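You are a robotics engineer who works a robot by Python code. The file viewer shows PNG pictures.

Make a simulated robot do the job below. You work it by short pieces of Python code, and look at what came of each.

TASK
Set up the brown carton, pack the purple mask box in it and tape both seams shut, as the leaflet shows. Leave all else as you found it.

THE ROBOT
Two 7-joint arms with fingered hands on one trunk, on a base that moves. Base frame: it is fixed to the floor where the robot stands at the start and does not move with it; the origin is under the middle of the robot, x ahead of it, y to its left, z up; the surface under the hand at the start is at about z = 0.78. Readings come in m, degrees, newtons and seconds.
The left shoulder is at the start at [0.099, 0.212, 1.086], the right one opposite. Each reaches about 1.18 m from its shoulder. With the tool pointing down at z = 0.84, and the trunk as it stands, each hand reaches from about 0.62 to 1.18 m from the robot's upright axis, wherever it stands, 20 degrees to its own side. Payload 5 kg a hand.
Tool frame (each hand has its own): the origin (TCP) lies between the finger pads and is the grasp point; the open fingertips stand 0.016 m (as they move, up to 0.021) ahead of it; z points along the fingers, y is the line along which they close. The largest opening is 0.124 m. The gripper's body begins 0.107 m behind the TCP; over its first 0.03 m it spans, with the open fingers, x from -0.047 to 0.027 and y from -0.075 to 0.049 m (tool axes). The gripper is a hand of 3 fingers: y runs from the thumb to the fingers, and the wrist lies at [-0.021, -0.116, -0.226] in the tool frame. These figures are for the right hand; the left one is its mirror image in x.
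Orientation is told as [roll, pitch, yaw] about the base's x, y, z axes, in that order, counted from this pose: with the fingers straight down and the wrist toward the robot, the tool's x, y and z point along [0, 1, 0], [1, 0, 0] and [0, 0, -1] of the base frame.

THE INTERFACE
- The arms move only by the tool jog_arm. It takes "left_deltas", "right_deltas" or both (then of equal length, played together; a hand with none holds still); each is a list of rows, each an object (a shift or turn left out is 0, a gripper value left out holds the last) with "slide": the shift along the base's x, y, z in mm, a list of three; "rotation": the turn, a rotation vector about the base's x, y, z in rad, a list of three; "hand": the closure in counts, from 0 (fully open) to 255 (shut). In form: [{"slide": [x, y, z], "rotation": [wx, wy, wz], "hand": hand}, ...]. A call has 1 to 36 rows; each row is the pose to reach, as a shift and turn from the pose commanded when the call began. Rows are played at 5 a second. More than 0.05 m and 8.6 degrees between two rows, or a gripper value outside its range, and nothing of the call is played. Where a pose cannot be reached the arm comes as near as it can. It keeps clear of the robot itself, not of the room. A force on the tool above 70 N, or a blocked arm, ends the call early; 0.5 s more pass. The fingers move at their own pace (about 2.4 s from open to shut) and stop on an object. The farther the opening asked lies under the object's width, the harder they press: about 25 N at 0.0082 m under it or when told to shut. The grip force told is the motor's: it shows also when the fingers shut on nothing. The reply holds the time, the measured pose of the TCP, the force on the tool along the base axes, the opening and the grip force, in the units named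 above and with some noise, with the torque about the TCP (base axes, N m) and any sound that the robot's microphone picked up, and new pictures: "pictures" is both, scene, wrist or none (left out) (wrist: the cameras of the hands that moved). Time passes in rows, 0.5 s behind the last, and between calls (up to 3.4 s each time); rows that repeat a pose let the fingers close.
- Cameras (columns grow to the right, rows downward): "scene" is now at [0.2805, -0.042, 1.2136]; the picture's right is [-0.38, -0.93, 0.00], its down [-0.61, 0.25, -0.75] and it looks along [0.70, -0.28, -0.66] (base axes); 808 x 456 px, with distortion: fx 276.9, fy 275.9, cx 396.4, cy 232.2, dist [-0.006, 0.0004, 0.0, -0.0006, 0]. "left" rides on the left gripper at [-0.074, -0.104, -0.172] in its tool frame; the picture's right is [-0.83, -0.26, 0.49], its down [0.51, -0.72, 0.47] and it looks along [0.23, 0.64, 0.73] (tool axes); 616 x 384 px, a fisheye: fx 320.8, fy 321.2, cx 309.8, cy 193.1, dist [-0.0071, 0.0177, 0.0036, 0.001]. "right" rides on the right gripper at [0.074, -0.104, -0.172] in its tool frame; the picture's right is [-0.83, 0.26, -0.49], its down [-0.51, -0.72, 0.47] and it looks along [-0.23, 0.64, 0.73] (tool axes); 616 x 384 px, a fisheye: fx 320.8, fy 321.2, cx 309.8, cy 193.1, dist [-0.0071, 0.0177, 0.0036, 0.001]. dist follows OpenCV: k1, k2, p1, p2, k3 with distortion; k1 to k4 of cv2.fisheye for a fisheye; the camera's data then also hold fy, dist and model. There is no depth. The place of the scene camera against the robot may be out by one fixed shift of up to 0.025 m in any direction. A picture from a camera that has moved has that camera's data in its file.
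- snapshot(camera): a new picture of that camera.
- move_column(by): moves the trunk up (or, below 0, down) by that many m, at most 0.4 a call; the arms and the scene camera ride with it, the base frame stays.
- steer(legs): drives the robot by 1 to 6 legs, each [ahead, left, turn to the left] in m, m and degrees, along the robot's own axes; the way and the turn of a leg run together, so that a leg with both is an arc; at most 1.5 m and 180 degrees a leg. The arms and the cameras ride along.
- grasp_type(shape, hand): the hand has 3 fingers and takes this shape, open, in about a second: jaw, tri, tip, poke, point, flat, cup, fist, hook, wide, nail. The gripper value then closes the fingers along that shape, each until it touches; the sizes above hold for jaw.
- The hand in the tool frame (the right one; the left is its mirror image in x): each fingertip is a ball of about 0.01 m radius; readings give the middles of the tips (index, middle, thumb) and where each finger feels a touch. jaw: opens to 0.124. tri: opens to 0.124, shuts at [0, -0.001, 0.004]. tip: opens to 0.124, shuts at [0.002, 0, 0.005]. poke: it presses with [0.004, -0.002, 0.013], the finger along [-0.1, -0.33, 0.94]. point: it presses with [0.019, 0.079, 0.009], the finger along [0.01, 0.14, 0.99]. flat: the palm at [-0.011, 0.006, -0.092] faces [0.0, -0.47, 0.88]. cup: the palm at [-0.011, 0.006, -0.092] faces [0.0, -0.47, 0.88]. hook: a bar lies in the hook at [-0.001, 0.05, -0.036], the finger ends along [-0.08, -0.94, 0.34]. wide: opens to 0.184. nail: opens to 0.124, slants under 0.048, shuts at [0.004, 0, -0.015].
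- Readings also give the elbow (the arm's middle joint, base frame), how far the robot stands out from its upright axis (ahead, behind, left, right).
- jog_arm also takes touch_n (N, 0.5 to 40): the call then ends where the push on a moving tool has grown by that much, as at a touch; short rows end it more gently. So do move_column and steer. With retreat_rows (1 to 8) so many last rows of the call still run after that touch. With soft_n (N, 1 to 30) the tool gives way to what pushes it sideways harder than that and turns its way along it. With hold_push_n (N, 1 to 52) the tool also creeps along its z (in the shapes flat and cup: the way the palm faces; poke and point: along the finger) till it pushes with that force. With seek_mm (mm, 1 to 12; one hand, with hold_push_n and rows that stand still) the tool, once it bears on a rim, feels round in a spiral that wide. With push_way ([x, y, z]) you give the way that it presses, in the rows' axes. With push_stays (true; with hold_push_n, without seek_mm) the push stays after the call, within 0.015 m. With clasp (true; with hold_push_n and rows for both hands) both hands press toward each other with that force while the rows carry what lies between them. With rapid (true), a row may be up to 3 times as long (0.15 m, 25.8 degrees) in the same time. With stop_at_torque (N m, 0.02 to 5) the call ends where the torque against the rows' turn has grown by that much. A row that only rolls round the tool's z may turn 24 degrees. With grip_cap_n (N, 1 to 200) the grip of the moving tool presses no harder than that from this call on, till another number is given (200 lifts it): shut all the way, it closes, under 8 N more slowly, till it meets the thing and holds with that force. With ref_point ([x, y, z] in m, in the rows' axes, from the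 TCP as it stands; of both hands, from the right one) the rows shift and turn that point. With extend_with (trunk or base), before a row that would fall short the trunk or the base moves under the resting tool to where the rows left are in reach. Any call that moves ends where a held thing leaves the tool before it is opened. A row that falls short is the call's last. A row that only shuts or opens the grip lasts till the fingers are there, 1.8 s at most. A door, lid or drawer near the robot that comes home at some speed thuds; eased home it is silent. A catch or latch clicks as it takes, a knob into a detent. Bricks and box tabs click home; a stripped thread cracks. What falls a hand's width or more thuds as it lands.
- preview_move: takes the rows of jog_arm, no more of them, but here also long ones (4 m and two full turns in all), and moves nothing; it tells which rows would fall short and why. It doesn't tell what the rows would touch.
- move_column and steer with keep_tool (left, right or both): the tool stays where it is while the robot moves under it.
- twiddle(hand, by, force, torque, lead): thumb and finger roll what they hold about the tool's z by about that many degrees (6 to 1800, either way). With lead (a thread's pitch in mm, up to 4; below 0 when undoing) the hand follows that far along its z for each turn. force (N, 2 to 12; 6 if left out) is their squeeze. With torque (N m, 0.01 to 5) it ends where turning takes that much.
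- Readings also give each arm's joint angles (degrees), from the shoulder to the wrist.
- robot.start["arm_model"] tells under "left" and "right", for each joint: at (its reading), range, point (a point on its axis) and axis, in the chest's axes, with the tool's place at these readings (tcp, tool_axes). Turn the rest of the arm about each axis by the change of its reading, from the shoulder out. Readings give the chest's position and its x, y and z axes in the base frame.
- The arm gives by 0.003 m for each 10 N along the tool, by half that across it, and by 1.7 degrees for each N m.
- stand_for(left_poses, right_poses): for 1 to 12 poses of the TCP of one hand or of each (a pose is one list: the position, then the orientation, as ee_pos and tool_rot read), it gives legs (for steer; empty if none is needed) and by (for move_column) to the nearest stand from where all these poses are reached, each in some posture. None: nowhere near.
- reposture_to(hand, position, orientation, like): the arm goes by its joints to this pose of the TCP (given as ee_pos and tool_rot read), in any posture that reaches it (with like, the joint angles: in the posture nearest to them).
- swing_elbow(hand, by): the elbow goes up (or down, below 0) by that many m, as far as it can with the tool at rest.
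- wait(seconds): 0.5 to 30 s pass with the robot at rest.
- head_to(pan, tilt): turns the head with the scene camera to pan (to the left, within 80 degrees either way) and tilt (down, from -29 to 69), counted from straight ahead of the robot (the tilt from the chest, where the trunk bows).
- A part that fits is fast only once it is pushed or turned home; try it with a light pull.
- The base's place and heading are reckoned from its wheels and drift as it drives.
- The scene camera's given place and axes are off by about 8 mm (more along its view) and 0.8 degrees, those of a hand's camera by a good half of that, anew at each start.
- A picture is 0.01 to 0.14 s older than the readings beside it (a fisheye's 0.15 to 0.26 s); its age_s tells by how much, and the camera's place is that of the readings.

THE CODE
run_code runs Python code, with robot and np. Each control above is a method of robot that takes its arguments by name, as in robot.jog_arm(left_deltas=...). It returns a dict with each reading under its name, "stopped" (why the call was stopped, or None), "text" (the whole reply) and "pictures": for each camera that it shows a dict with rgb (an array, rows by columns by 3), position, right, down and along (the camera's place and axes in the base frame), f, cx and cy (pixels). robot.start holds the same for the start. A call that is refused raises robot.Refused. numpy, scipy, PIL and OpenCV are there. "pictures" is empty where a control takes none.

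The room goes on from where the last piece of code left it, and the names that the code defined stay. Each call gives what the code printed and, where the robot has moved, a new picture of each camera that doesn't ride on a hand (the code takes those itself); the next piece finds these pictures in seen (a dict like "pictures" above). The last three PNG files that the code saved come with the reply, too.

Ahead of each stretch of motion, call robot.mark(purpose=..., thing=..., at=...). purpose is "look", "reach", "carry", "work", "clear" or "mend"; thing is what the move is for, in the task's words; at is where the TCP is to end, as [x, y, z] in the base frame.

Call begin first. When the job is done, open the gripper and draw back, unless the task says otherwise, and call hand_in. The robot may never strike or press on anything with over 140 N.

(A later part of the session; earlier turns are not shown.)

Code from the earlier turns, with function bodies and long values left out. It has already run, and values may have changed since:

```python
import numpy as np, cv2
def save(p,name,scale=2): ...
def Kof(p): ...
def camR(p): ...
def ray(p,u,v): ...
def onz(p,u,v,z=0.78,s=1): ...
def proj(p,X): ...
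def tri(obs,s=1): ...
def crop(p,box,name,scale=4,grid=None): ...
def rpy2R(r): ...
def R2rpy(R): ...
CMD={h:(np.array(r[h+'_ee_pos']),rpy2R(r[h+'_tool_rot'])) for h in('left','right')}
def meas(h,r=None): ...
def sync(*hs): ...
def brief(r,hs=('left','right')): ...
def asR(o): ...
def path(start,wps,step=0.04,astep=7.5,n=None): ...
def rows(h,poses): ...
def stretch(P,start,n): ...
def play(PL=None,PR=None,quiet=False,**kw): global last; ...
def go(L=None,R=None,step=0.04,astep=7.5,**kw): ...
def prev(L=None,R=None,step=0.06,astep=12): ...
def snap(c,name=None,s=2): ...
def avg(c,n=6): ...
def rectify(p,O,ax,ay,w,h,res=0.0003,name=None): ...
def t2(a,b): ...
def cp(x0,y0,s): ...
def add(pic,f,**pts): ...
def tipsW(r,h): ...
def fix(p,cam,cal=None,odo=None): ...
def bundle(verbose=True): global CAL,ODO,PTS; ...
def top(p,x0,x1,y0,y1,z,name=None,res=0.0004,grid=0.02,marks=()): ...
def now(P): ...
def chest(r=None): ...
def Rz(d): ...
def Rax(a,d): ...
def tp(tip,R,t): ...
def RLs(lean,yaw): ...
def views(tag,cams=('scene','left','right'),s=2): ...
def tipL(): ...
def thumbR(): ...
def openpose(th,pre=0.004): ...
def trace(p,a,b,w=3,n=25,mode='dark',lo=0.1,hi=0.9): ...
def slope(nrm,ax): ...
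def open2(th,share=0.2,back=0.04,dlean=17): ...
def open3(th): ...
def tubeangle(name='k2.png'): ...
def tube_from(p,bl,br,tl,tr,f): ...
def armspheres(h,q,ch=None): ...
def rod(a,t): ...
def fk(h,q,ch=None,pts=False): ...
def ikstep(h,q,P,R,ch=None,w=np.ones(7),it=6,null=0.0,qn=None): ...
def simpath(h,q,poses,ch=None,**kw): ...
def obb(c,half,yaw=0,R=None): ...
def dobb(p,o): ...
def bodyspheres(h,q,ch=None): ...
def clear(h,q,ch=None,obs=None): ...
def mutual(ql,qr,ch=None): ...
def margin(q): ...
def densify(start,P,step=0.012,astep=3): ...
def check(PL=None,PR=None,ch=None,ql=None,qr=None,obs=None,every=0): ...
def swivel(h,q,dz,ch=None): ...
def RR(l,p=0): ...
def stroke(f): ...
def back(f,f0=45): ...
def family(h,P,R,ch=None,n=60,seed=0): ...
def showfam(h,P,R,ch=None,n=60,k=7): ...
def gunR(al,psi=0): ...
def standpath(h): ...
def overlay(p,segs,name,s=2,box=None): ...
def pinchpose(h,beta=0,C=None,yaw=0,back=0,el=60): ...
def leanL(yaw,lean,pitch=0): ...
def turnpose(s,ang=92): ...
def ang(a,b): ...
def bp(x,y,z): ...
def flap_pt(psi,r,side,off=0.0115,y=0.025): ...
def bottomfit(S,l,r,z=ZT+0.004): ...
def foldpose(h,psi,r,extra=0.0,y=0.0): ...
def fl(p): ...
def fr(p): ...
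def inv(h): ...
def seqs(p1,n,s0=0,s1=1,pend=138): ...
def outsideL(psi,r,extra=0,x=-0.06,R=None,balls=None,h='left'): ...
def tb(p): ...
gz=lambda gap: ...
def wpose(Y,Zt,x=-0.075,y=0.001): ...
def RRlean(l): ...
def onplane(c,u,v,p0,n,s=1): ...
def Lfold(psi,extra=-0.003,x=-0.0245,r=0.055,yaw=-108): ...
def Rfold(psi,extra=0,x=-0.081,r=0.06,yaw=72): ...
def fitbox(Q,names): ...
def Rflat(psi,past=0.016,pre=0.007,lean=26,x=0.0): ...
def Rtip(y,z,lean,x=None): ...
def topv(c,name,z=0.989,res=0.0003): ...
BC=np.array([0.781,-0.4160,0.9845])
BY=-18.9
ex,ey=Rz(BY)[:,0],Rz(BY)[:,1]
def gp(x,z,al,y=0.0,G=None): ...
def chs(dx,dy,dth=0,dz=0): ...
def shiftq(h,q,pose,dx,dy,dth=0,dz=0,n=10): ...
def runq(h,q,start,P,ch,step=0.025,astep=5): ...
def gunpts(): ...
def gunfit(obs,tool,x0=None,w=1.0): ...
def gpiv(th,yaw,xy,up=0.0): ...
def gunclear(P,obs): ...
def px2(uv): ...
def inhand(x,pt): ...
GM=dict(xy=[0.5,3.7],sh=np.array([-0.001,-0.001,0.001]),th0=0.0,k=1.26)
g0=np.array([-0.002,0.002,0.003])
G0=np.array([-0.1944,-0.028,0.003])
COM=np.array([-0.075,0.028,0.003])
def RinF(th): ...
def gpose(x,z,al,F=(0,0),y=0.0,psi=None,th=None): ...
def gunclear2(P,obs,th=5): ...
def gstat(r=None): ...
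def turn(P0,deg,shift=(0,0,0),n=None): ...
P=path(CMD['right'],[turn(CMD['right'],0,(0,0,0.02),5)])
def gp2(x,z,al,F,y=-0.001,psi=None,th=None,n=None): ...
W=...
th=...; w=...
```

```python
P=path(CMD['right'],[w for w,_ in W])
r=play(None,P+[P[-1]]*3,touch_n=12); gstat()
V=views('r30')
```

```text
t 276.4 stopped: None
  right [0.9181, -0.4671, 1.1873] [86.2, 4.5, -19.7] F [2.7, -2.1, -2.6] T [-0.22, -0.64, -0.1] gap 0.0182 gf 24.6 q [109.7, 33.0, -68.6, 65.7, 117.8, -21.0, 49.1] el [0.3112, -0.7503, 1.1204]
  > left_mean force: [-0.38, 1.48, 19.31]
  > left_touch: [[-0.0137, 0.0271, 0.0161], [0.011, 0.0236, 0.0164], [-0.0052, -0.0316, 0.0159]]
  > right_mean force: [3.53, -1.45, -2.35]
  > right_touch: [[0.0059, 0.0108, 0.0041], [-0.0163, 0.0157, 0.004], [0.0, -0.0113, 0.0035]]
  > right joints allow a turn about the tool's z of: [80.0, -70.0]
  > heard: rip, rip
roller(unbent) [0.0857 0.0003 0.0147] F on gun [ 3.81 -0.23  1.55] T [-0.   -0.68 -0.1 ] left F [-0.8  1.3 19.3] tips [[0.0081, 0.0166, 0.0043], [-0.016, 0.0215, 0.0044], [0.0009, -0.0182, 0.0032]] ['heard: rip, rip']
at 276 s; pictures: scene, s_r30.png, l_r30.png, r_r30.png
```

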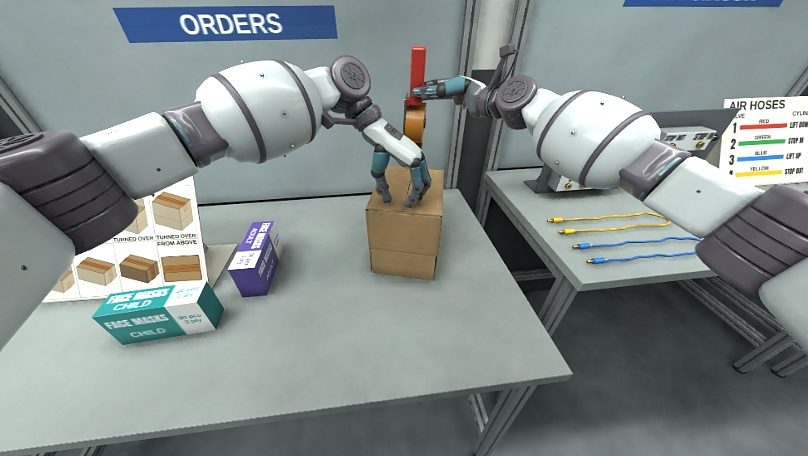

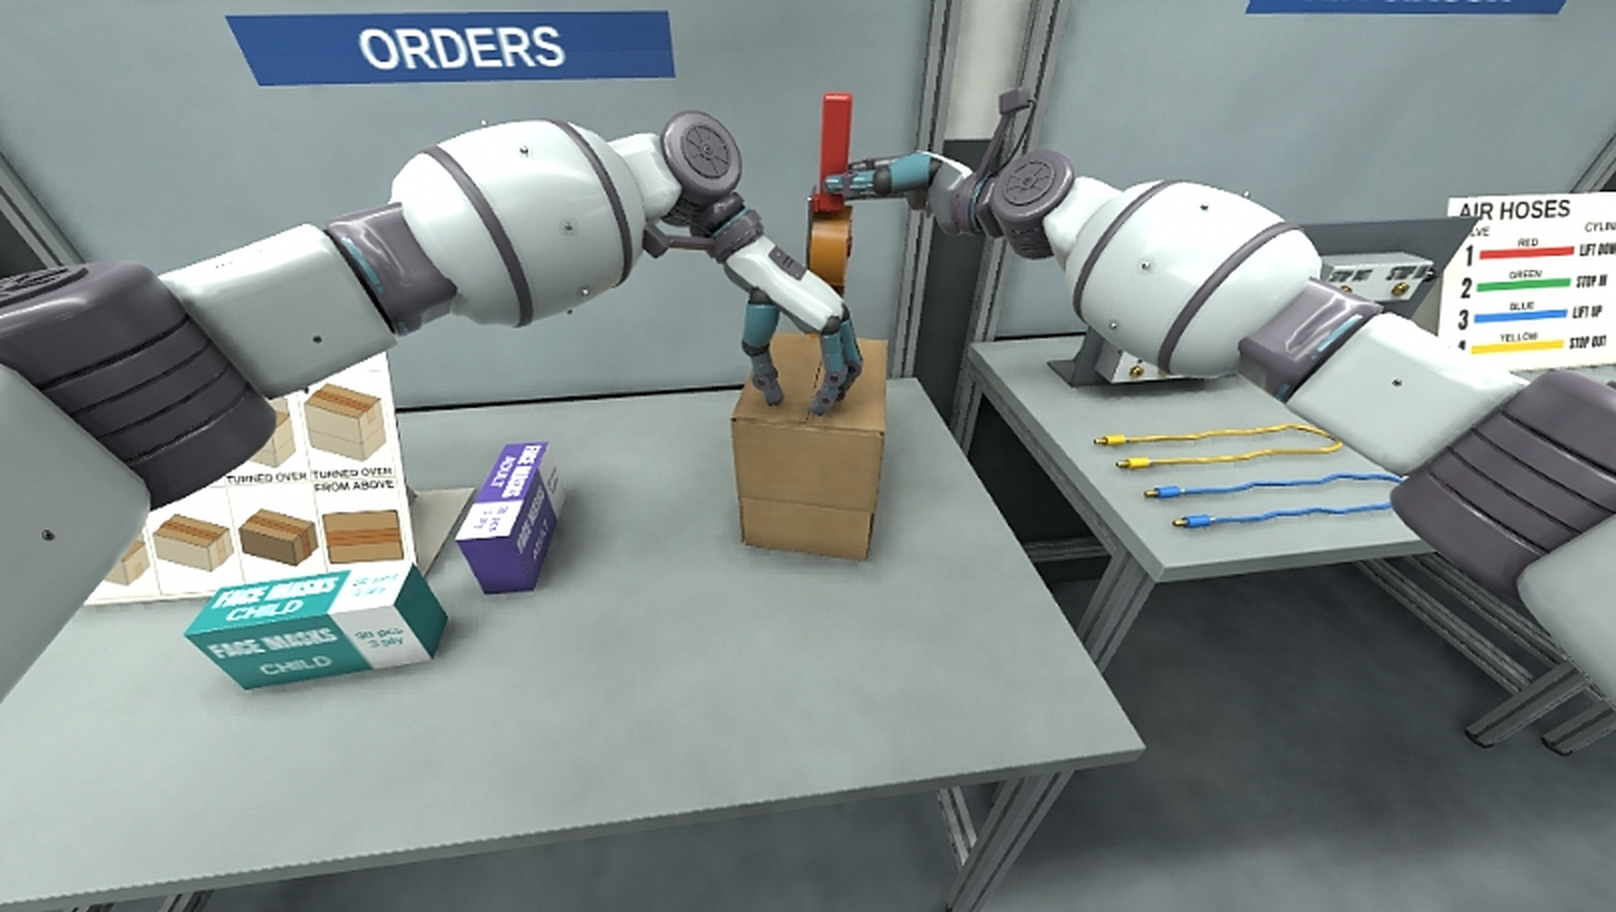

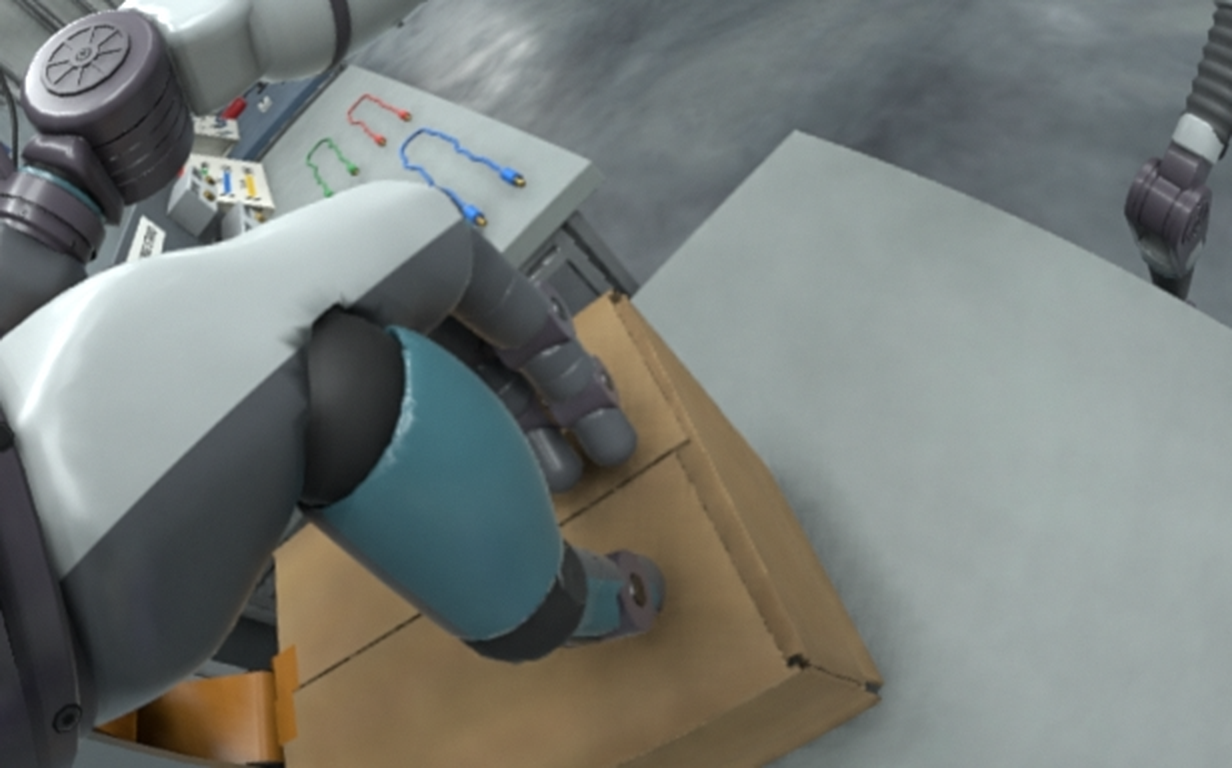

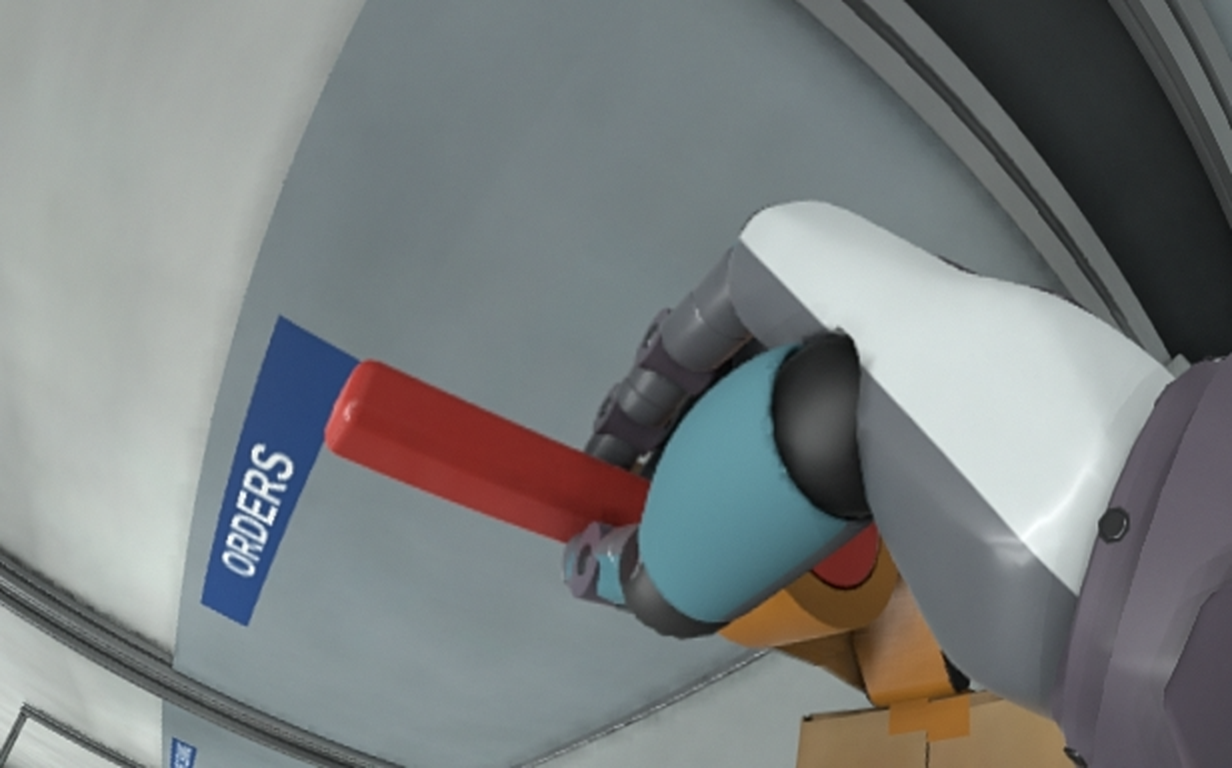

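```python
La=fix(avg('left'),'left'); Ra_=fix(avg('right'),'right'); Sa=fix(avg('scene'),'scene')
crop(La,(40,290,200,384),'c1.png',7,10); crop(Ra_,(350,250,540,384),'c2.png',6,10); crop(Sa,(385,35,455,190),'c3.png',7,10)
for nm,(c,u,v) in dict(l1=(La,293,647),l2=(La,297,738),l0=(La,274,657),r1=(Ra_,891,733),r2=(Ra_,970,736),r0=(Ra_,889,706),r3=(Ra_,968,698)).items(): print(nm,tb(onz(c,u,v,0.989,2)).round(4))
```

```text
l1 [ 0.1045 -0.0257  0.0045]
l2 [0.11   0.0212 0.0045]
l0 [ 0.1227 -0.0272  0.0045]
r1 [0.1067 0.0174 0.0045]
r2 [ 0.0988 -0.0289  0.0045]
r0 [0.1218 0.0194 0.0045]
r3 [ 0.1179 -0.0281  0.0045]
at 276 s; pictures: c1.png, c2.png, c3.png
```

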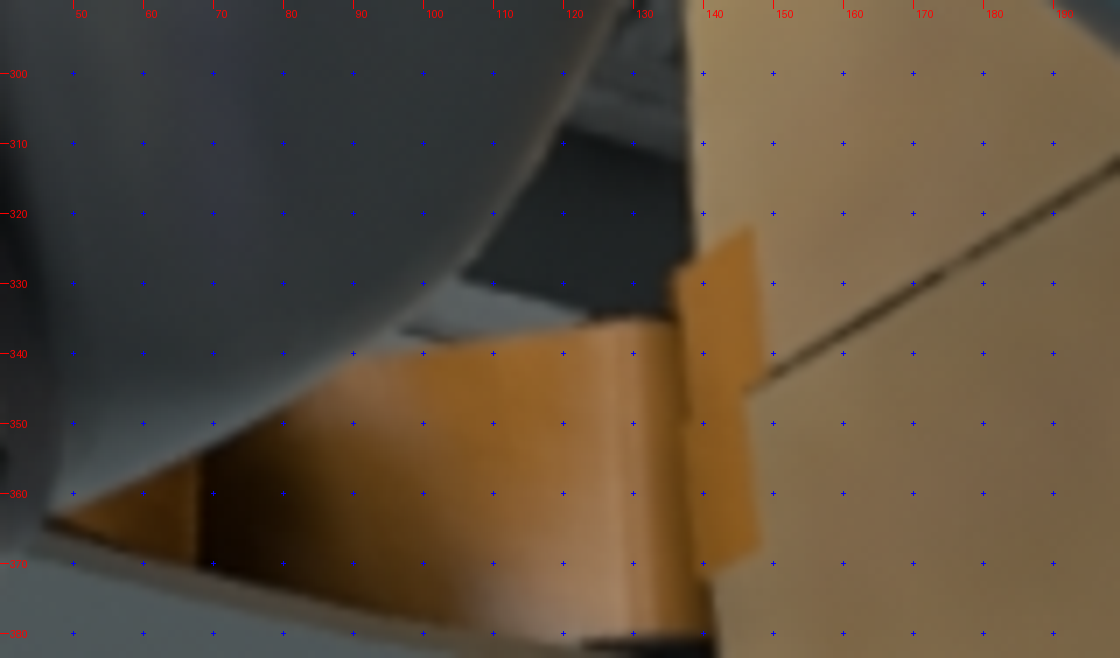

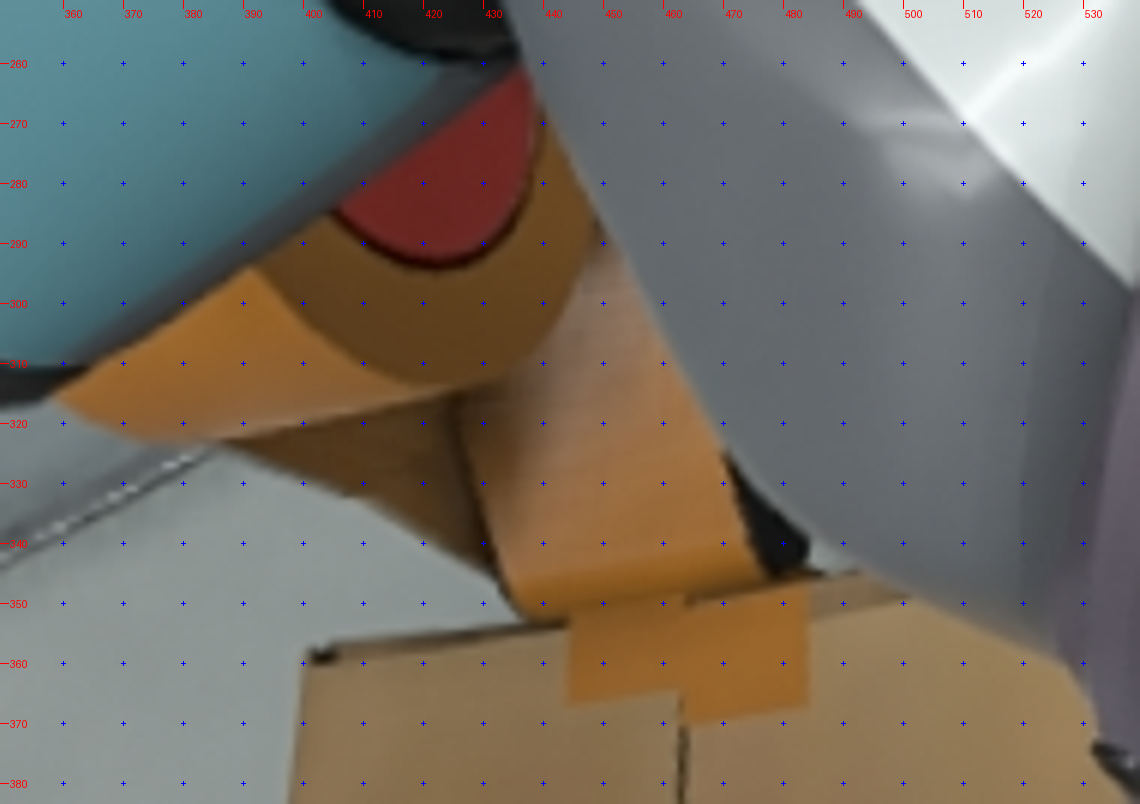

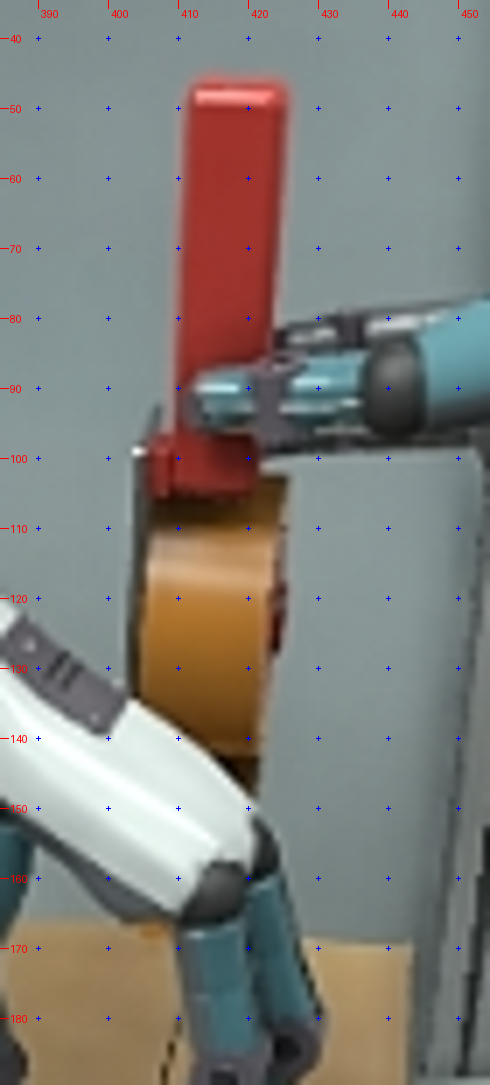

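```python
c1=cp(40,290,7); c2=cp(350,250,6); c3=cp(385,35,7)
X,e=tri([(La,*c1(625,478)),(Ra_,*c2(650,562))]); print('roller mid',tb(X).round(4),e)
p,R=meas('right'); print('in tool',(R.T@(X-p)).round(4))
obs=[(Ra_,'rear',356,385),(Sa,'rear',*px2(c3(286,88))),(Ra_,'roller',*px2(c2(775,540))),(La,'roller',*px2(c1(625,315))),(La,'rollerP',*px2(c1(625,650)))]
x,res=gunfit(obs,meas('right'),w=0.4); print(np.degrees(x[:3]).round(1),x[3:].round(4),res, tb(p+R@inhand(x,G0)).round(4))
overlay(Ra_,[(bp(0.133+0.012*np.cos(a),-0.027,0.008+0.012*np.sin(a)),bp(0.133+0.012*np.cos(a),0.023,0.008+0.012*np.sin(a))) for a in np.radians([180,225])],'c2.png',6,(350,250,540,384))
```

```text
roller mid [0.1303 0.0021 0.0097] [0.0032, 0.0032]
in tool [-0.193  -0.0008  0.0186]
[-18.6   4.3  -9.3] [-0.0016  0.0019 -0.0019] [-2.2 -1.1 -0.7  0.1  1.3 -2.   4.7 -0.8  0.1  2.2 -0.6  0.8 -0.8 -0.7  0.1 -0.3] [0.1396 0.0027 0.0045]
at 276 s; pictures: c2.png
```

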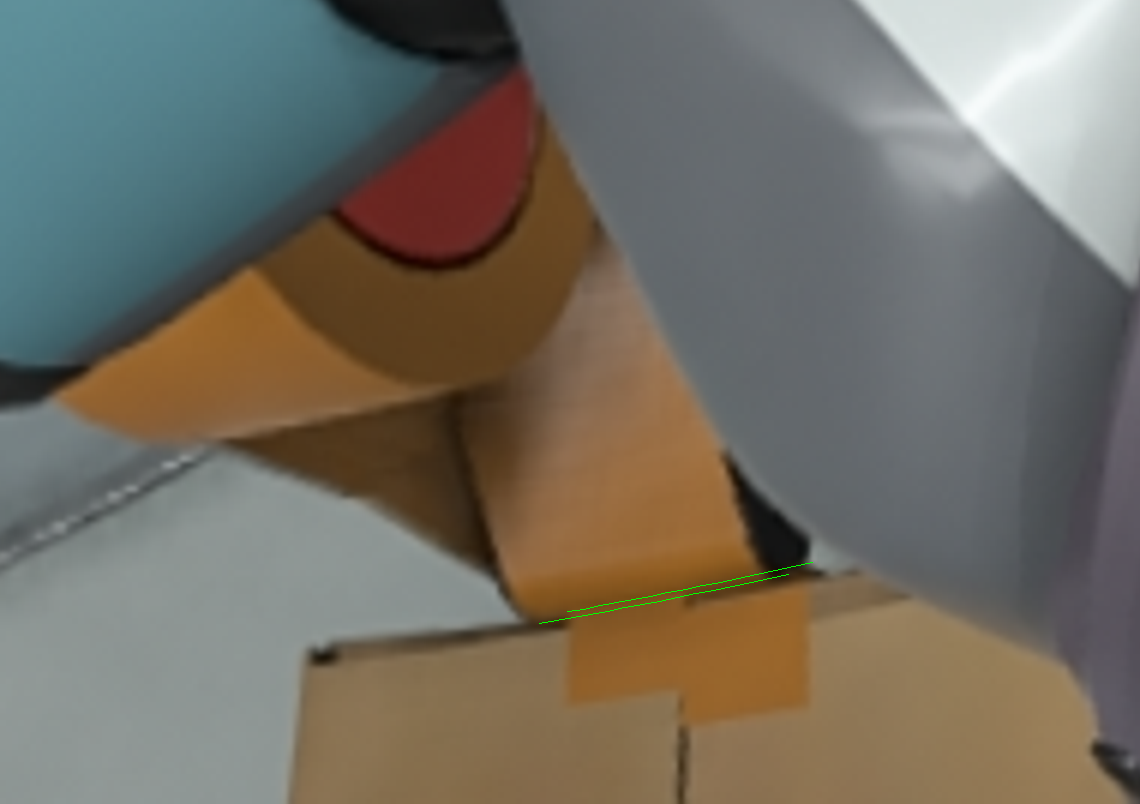

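```python
GM.update(a=3.0,b=18.0,xy=[0.0,4.3])
W=[gp2(0.129,0.0135,96,(1.6,1.9),y=-0.002,psi=-20,n=4),gp2(0.122,0.018,98,(0.3,0),y=-0.003,psi=-19.5,n=2),gp2(0.113,0.0172,99,(0.4,0.5),y=-0.003,psi=-19,n=2),gp2(0.108,0.0165,100,(0.5,5),y=-0.003,psi=-19,n=2),gp2(0.08,0.0165,100,(0.7,5),y=-0.003,psi=-19,n=4)]
for w,th in W: print(tb(w[0]).round(4),R2rpy(w[1]).round(1),round(th,1))
P=path(CMD['right'],[w for w,_ in W])
r=play(None,P+[P[-1]]*3,touch_n=14); gstat()
V=views('r31',('left','right'))
```

```text
[ 0.1781 -0.0068  0.2039] [ 85.7   5.4 -20. ] 0.6
[ 0.1777 -0.0074  0.2077] [ 85.7   4.9 -19.3] 3.1
[ 0.172  -0.0069  0.2056] [ 85.7   5.8 -18.8] 3.2
[ 0.17   -0.0071  0.2011] [ 85.8   2.1 -18.4] 7.9
[ 0.142  -0.0071  0.2011] [ 85.8   2.8 -18.5] 7.3
t 281.0 stopped: None
  right [0.9112, -0.4672, 1.1855] [86.0, 2.9, -18.6] F [-0.7, -0.5, -1.8] T [0.0, 0.25, 0.01] gap 0.0182 gf 25.2 q [109.0, 33.3, -67.6, 66.2, 119.8, -21.6, 45.2] el [0.3098, -0.7567, 1.1167]
  > left_mean force: [0.71, 0.58, 18.75]
  > left_touch: [[-0.0143, 0.0256, 0.0155], [0.0096, 0.0241, 0.0156], [-0.0047, -0.032, 0.0157]]
  > right_mean force: [0.11, 0.27, -2.25]
  > right_touch: [[0.0093, 0.0126, 0.0042], [-0.0148, 0.0106, 0.0031], [0.0043, -0.0095, 0.004]]
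  > right joints allow a turn about the tool's z of: [90.0, -70.0]
roller(unbent) [ 0.0845 -0.0015  0.0112] F on gun [0.02 0.29 1.65] T [-0.08  0.24  0.01] left F [ 0.5  0.8 18.7] tips [[0.0085, 0.0188, 0.0047], [-0.016, 0.0167, 0.0038], [0.0056, -0.017, 0.0025]] []
at 281 s; pictures: scene, l_r31.png, r_r31.png
```

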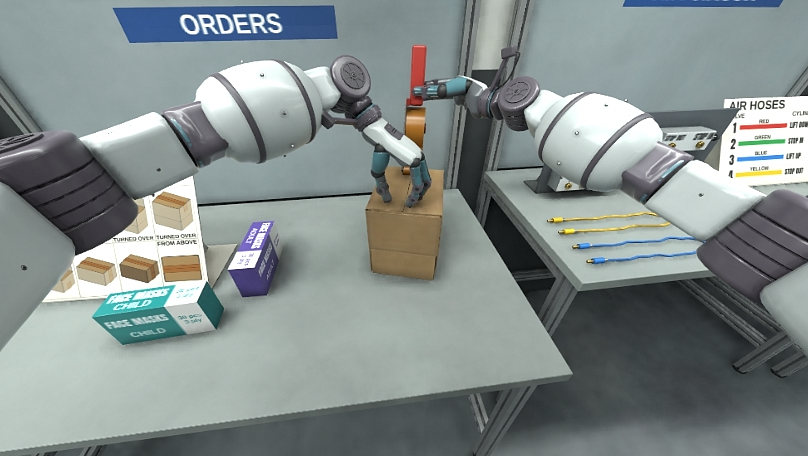

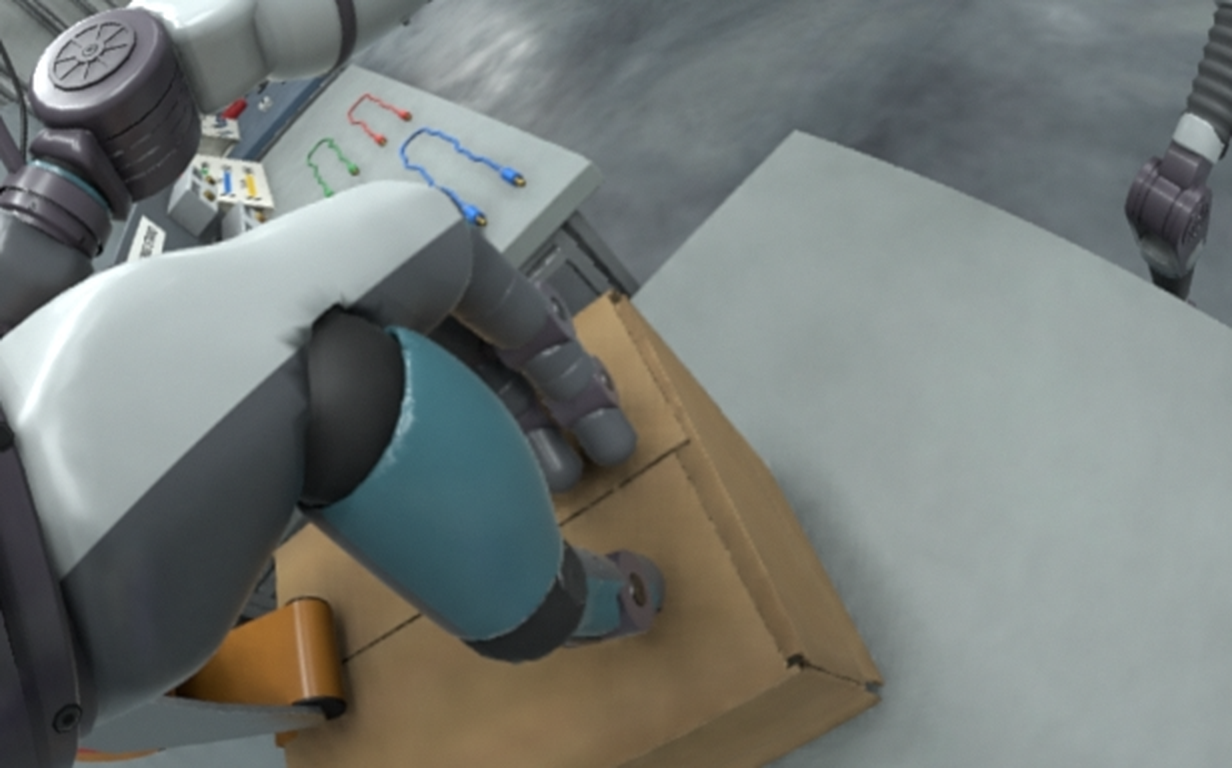

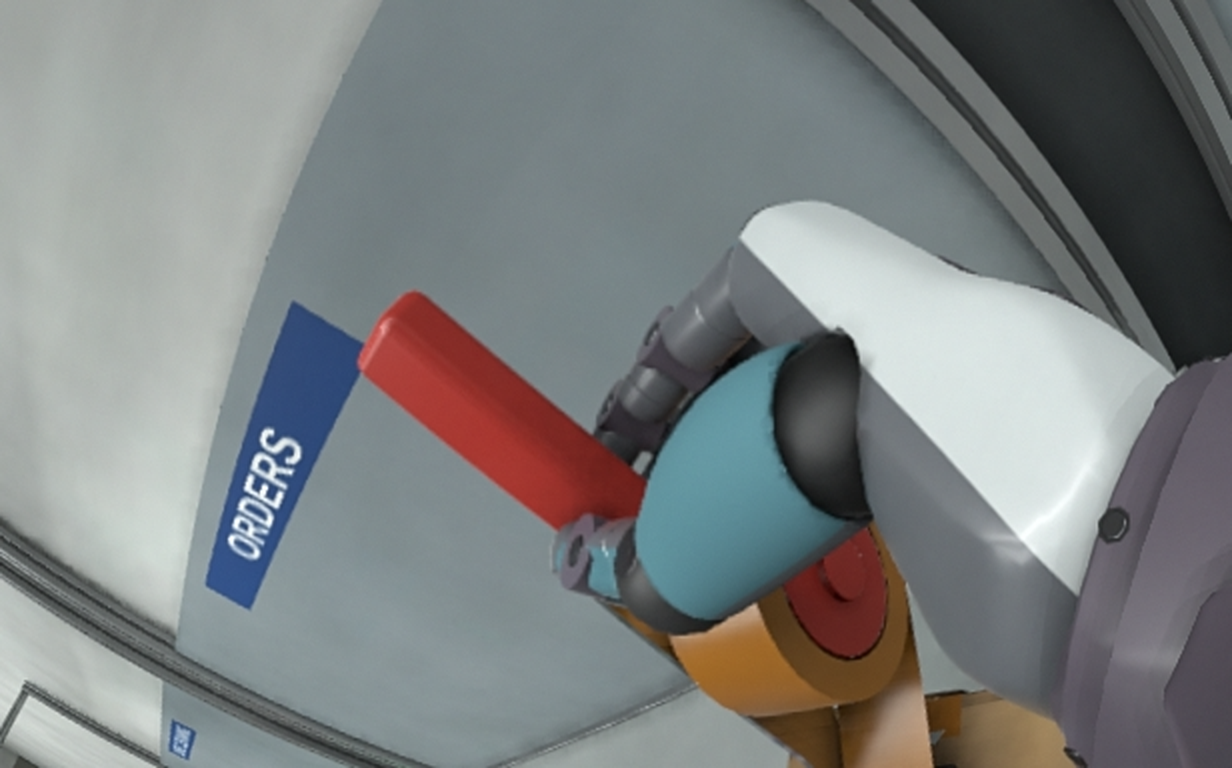

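```python
La=fix(avg('left'),'left'); Ra_=fix(avg('right'),'right'); Sa=fix(avg('scene'),'scene')
crop(La,(60,280,220,384),'c1.png',7,10); crop(Ra_,(380,300,540,384),'c2.png',7,10); crop(Sa,(385,140,455,200),'c3.png',12,10)
```

```text
at 281 s; pictures: c1.png, c2.png, c3.png
```

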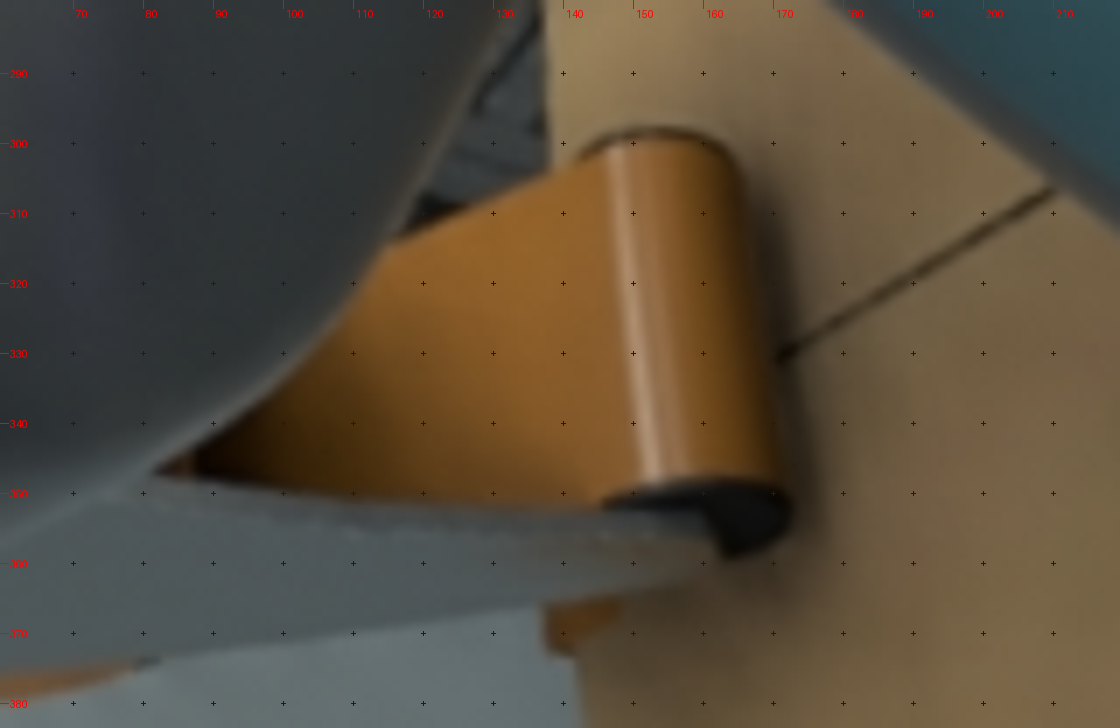

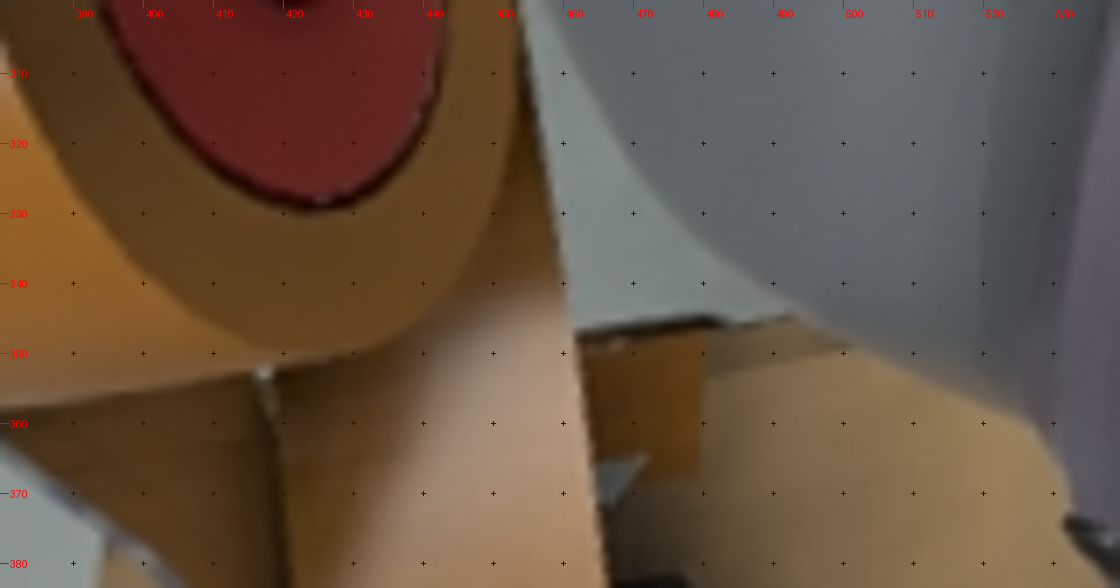

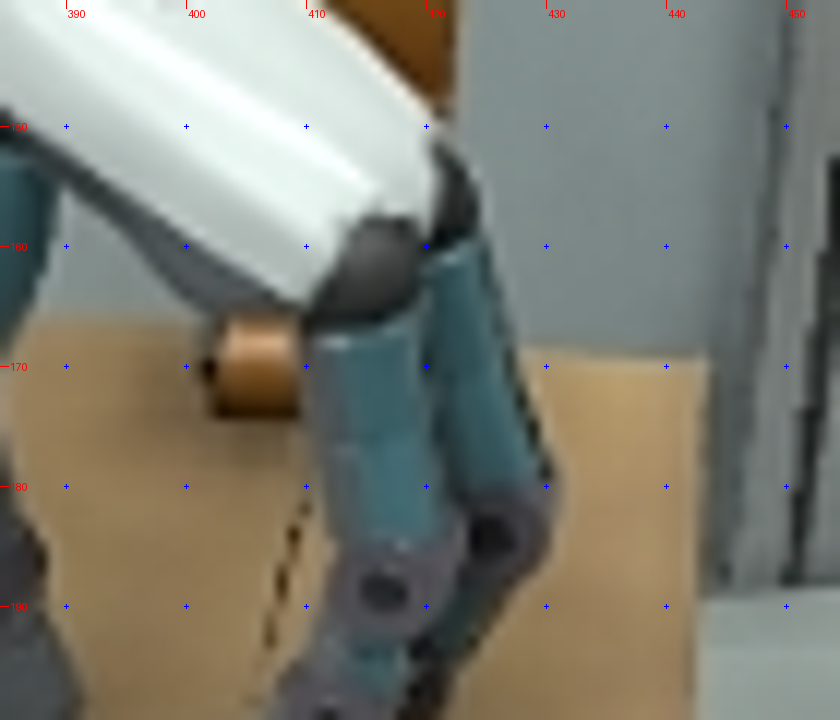

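```python
c1=cp(60,280,7); c3=cp(385,140,12)
def rollerL(La,uvP,uvH,z=0.0165):
    a=onz(La,*uvP,BC[2]+z); b=onz(La,*uvH,BC[2]+z); return tb(a).round(4),tb(b).round(4),tb((a+b)/2).round(4)
print(rollerL(La,c1(700,520),c1(660,180)), tb(onz(Sa,*c3(205,365),BC[2]+0.0165)))
X=(onz(La,*c1(700,520),BC[2]+0.0165)+onz(La,*c1(660,180),BC[2]+0.0165))/2; p,R=meas('right'); t=R.T@(X-p); print(t.round(4),np.linalg.norm(t[:2]-g0[:2]),np.linalg.norm((G0-g0)[:2]),np.degrees(np.arctan2(-(t[1]-g0[1]),-(t[0]-g0[0]))-np.arctan2(0.030,0.1924)))
```

```text
(array([0.0736, 0.0199, 0.0165]), array([ 0.0736, -0.0289,  0.0165]), array([ 0.0736, -0.0045,  0.0165])) [0.0747 0.0277 0.0165]
[-0.187  -0.0567  0.0152] 0.19410154097491314 0.19472483149305841 8.748753825522183
at 281 s; pictures: none, as the robot has not moved
```

```python
GM.update(a=3.5,b=20.0)
robot.mark(purpose="mend",thing="tape on the bottom seam",at=[float(x) for x in gp2(0.085,0.0165,86,(0,4))[0][0]])
W=[gp2(0.09,0.0175,94,(0,0),y=-0.003,psi=-19,n=2),gp2(0.112,0.0175,86,(0,0),y=-0.003,psi=-19,n=3),gp2(0.112,0.0165,86,(0,4.5),y=-0.003,psi=-19,n=3)]
P=path(CMD['right'],[w for w,_ in W])
r=play(None,P+[P[-1]]*3,touch_n=12); gstat()
V=views('r32',('left',))
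```

```text
t 283.4 stopped: None
  right [0.8989, -0.4619, 1.1955] [85.9, -11.5, -18.7] F [0.0, 0.2, -3.9] T [0.0, 0.18, 0.03] gap 0.0186 gf 25.2 q [101.2, 31.6, -55.1, 68.8, 119.6, -19.8, 26.3] el [0.3027, -0.7463, 1.0648]
  > left_mean force: [0.34, 0.75, 19.17]
  > left_touch: [[-0.0141, 0.0254, 0.0162], [0.0102, 0.0235, 0.0161], [-0.0053, -0.0318, 0.0164]]
  > right_mean force: [0.0, -0.3, -3.85]
  > right_touch: [[0.0077, 0.0106, 0.0039], [-0.0161, 0.013, 0.0041], [-0.0008, -0.0097, 0.0044]]
  > right joints allow a turn about the tool's z of: [110.0, -70.0]
roller(unbent) [ 0.12   -0.0006  0.0134] F on gun [ 0.1  -0.28  0.05] T [-0.06  0.17  0.03] left F [ 0.1  0.8 19.2] tips [[0.0094, 0.0185, 0.0044], [-0.0151, 0.0205, 0.0039], [-0.0021, -0.0175, 0.0031]] []
at 283 s; pictures: scene, l_r32.png
```

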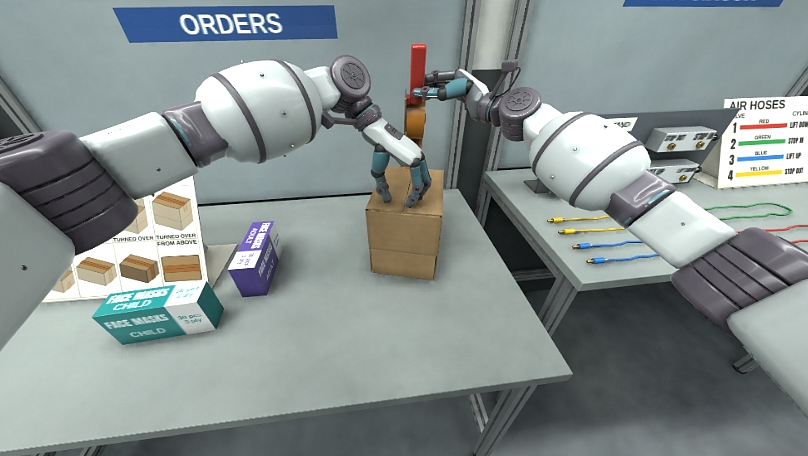

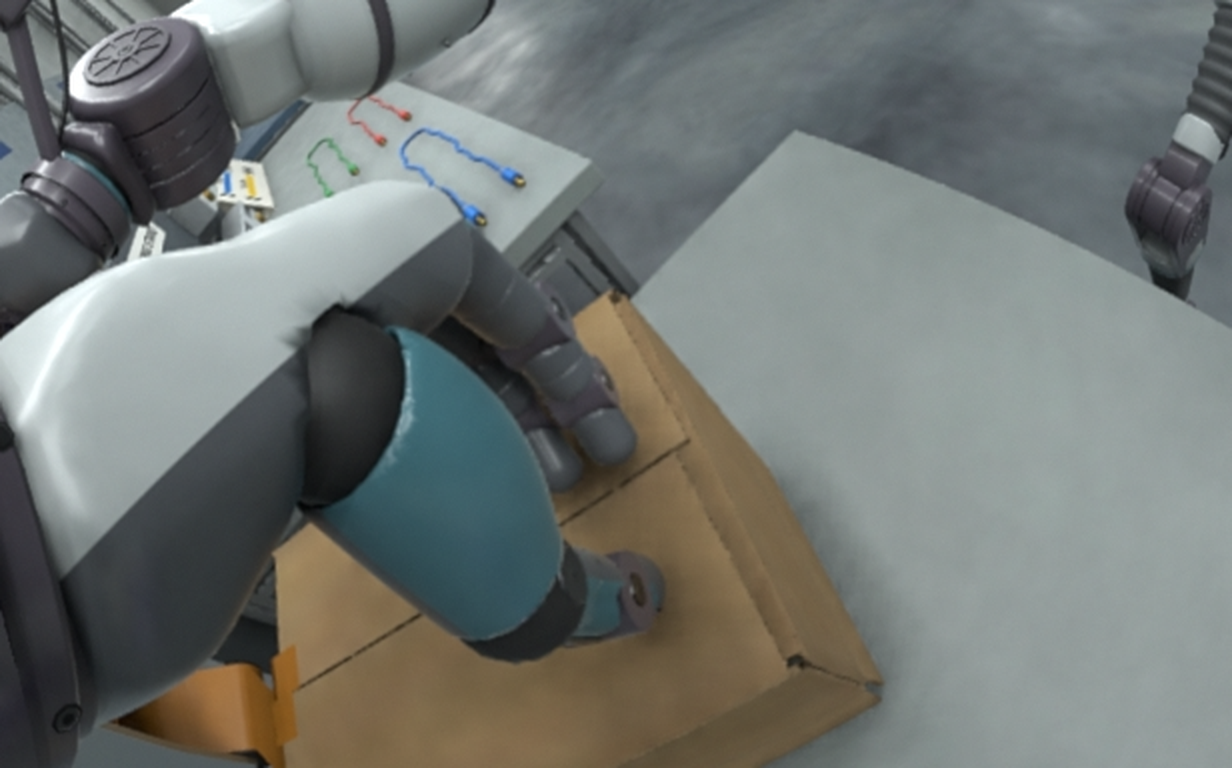

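```python
La=fix(avg('left'),'left'); Ra_=fix(avg('right'),'right'); Sa=fix(avg('scene'),'scene')
crop(La,(40,290,200,384),'c1.png',7,10); save(Ra_,'c2.png',2); crop(Sa,(385,35,455,190),'c3.png',7,10)
```

```text
at 283 s; pictures: c1.png, c2.png, c3.png
```

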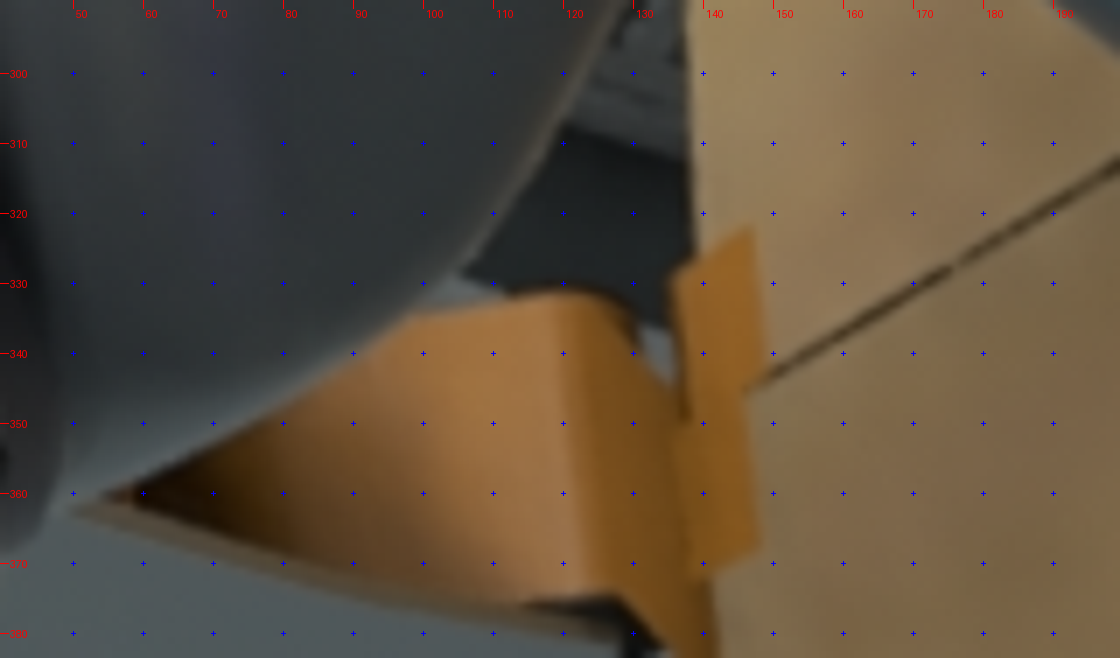

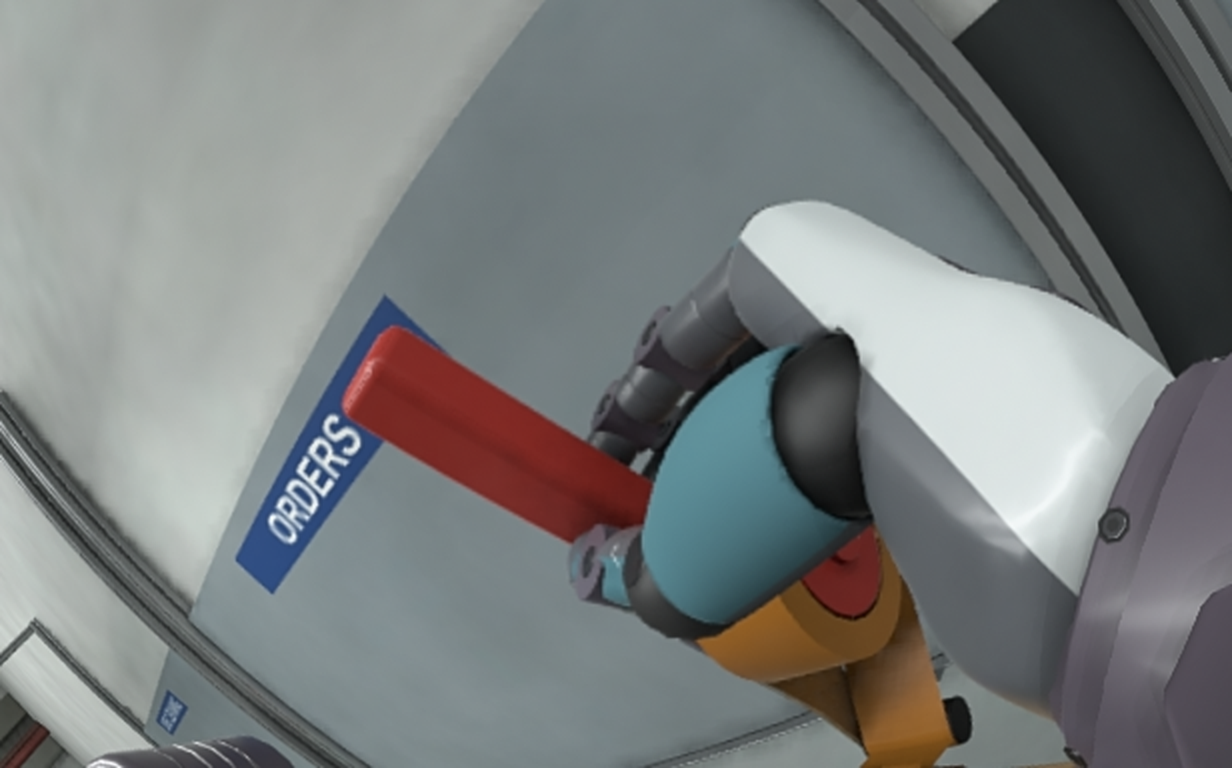

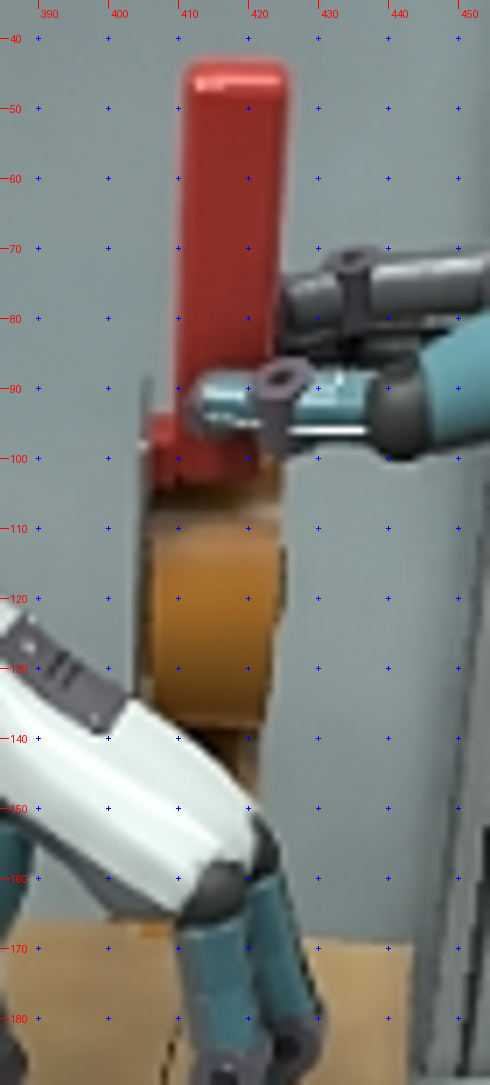

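```python
c1=cp(40,290,7)
def onY(c,uv,y,s=1): return tb(onplane(c,*uv,bp(0,y,0),ey,s)).round(4)
print('hand side L',[onY(La,c1(*q),-0.029) for q in ((560,292),(615,312),(635,335),(672,388))])
print('plate side L',[onY(La,c1(*q),0.021) for q in ((560,597),(620,600),(650,628),(678,657))])
print('hand side R',[onY(Ra_,q,-0.026,2) for q in ((958,720),(946,715),(952,738),(930,767))])
print('plate side R',[onY(Ra_,q,0.024,2) for q in ((860,730),(864,750),(868,767))])
crop(Ra_,(400,320,520,384),'c2.png',9,10)
```

```text
hand side L [array([ 0.1429, -0.029 ,  0.0141]), array([ 0.1447, -0.029 ,  0.0029]), array([ 0.1508, -0.029 , -0.0046]), array([ 0.167 , -0.029 , -0.0218])]
plate side L [array([0.1404, 0.021 , 0.0193]), array([0.1376, 0.021 , 0.011 ]), array([ 0.1481,  0.021 , -0.0004]), array([ 0.1602,  0.021 , -0.0127])]
hand side R [array([ 0.141, -0.026,  0.014]), array([ 0.1384, -0.026 ,  0.0258]), array([ 0.1303, -0.026 ,  0.0169]), array([ 0.11  , -0.026 ,  0.0313])]
plate side R [array([0.1365, 0.024 , 0.0258]), array([0.1283, 0.024 , 0.0184]), array([0.1214, 0.024 , 0.0116])]
at 283 s; pictures: c2.png
```

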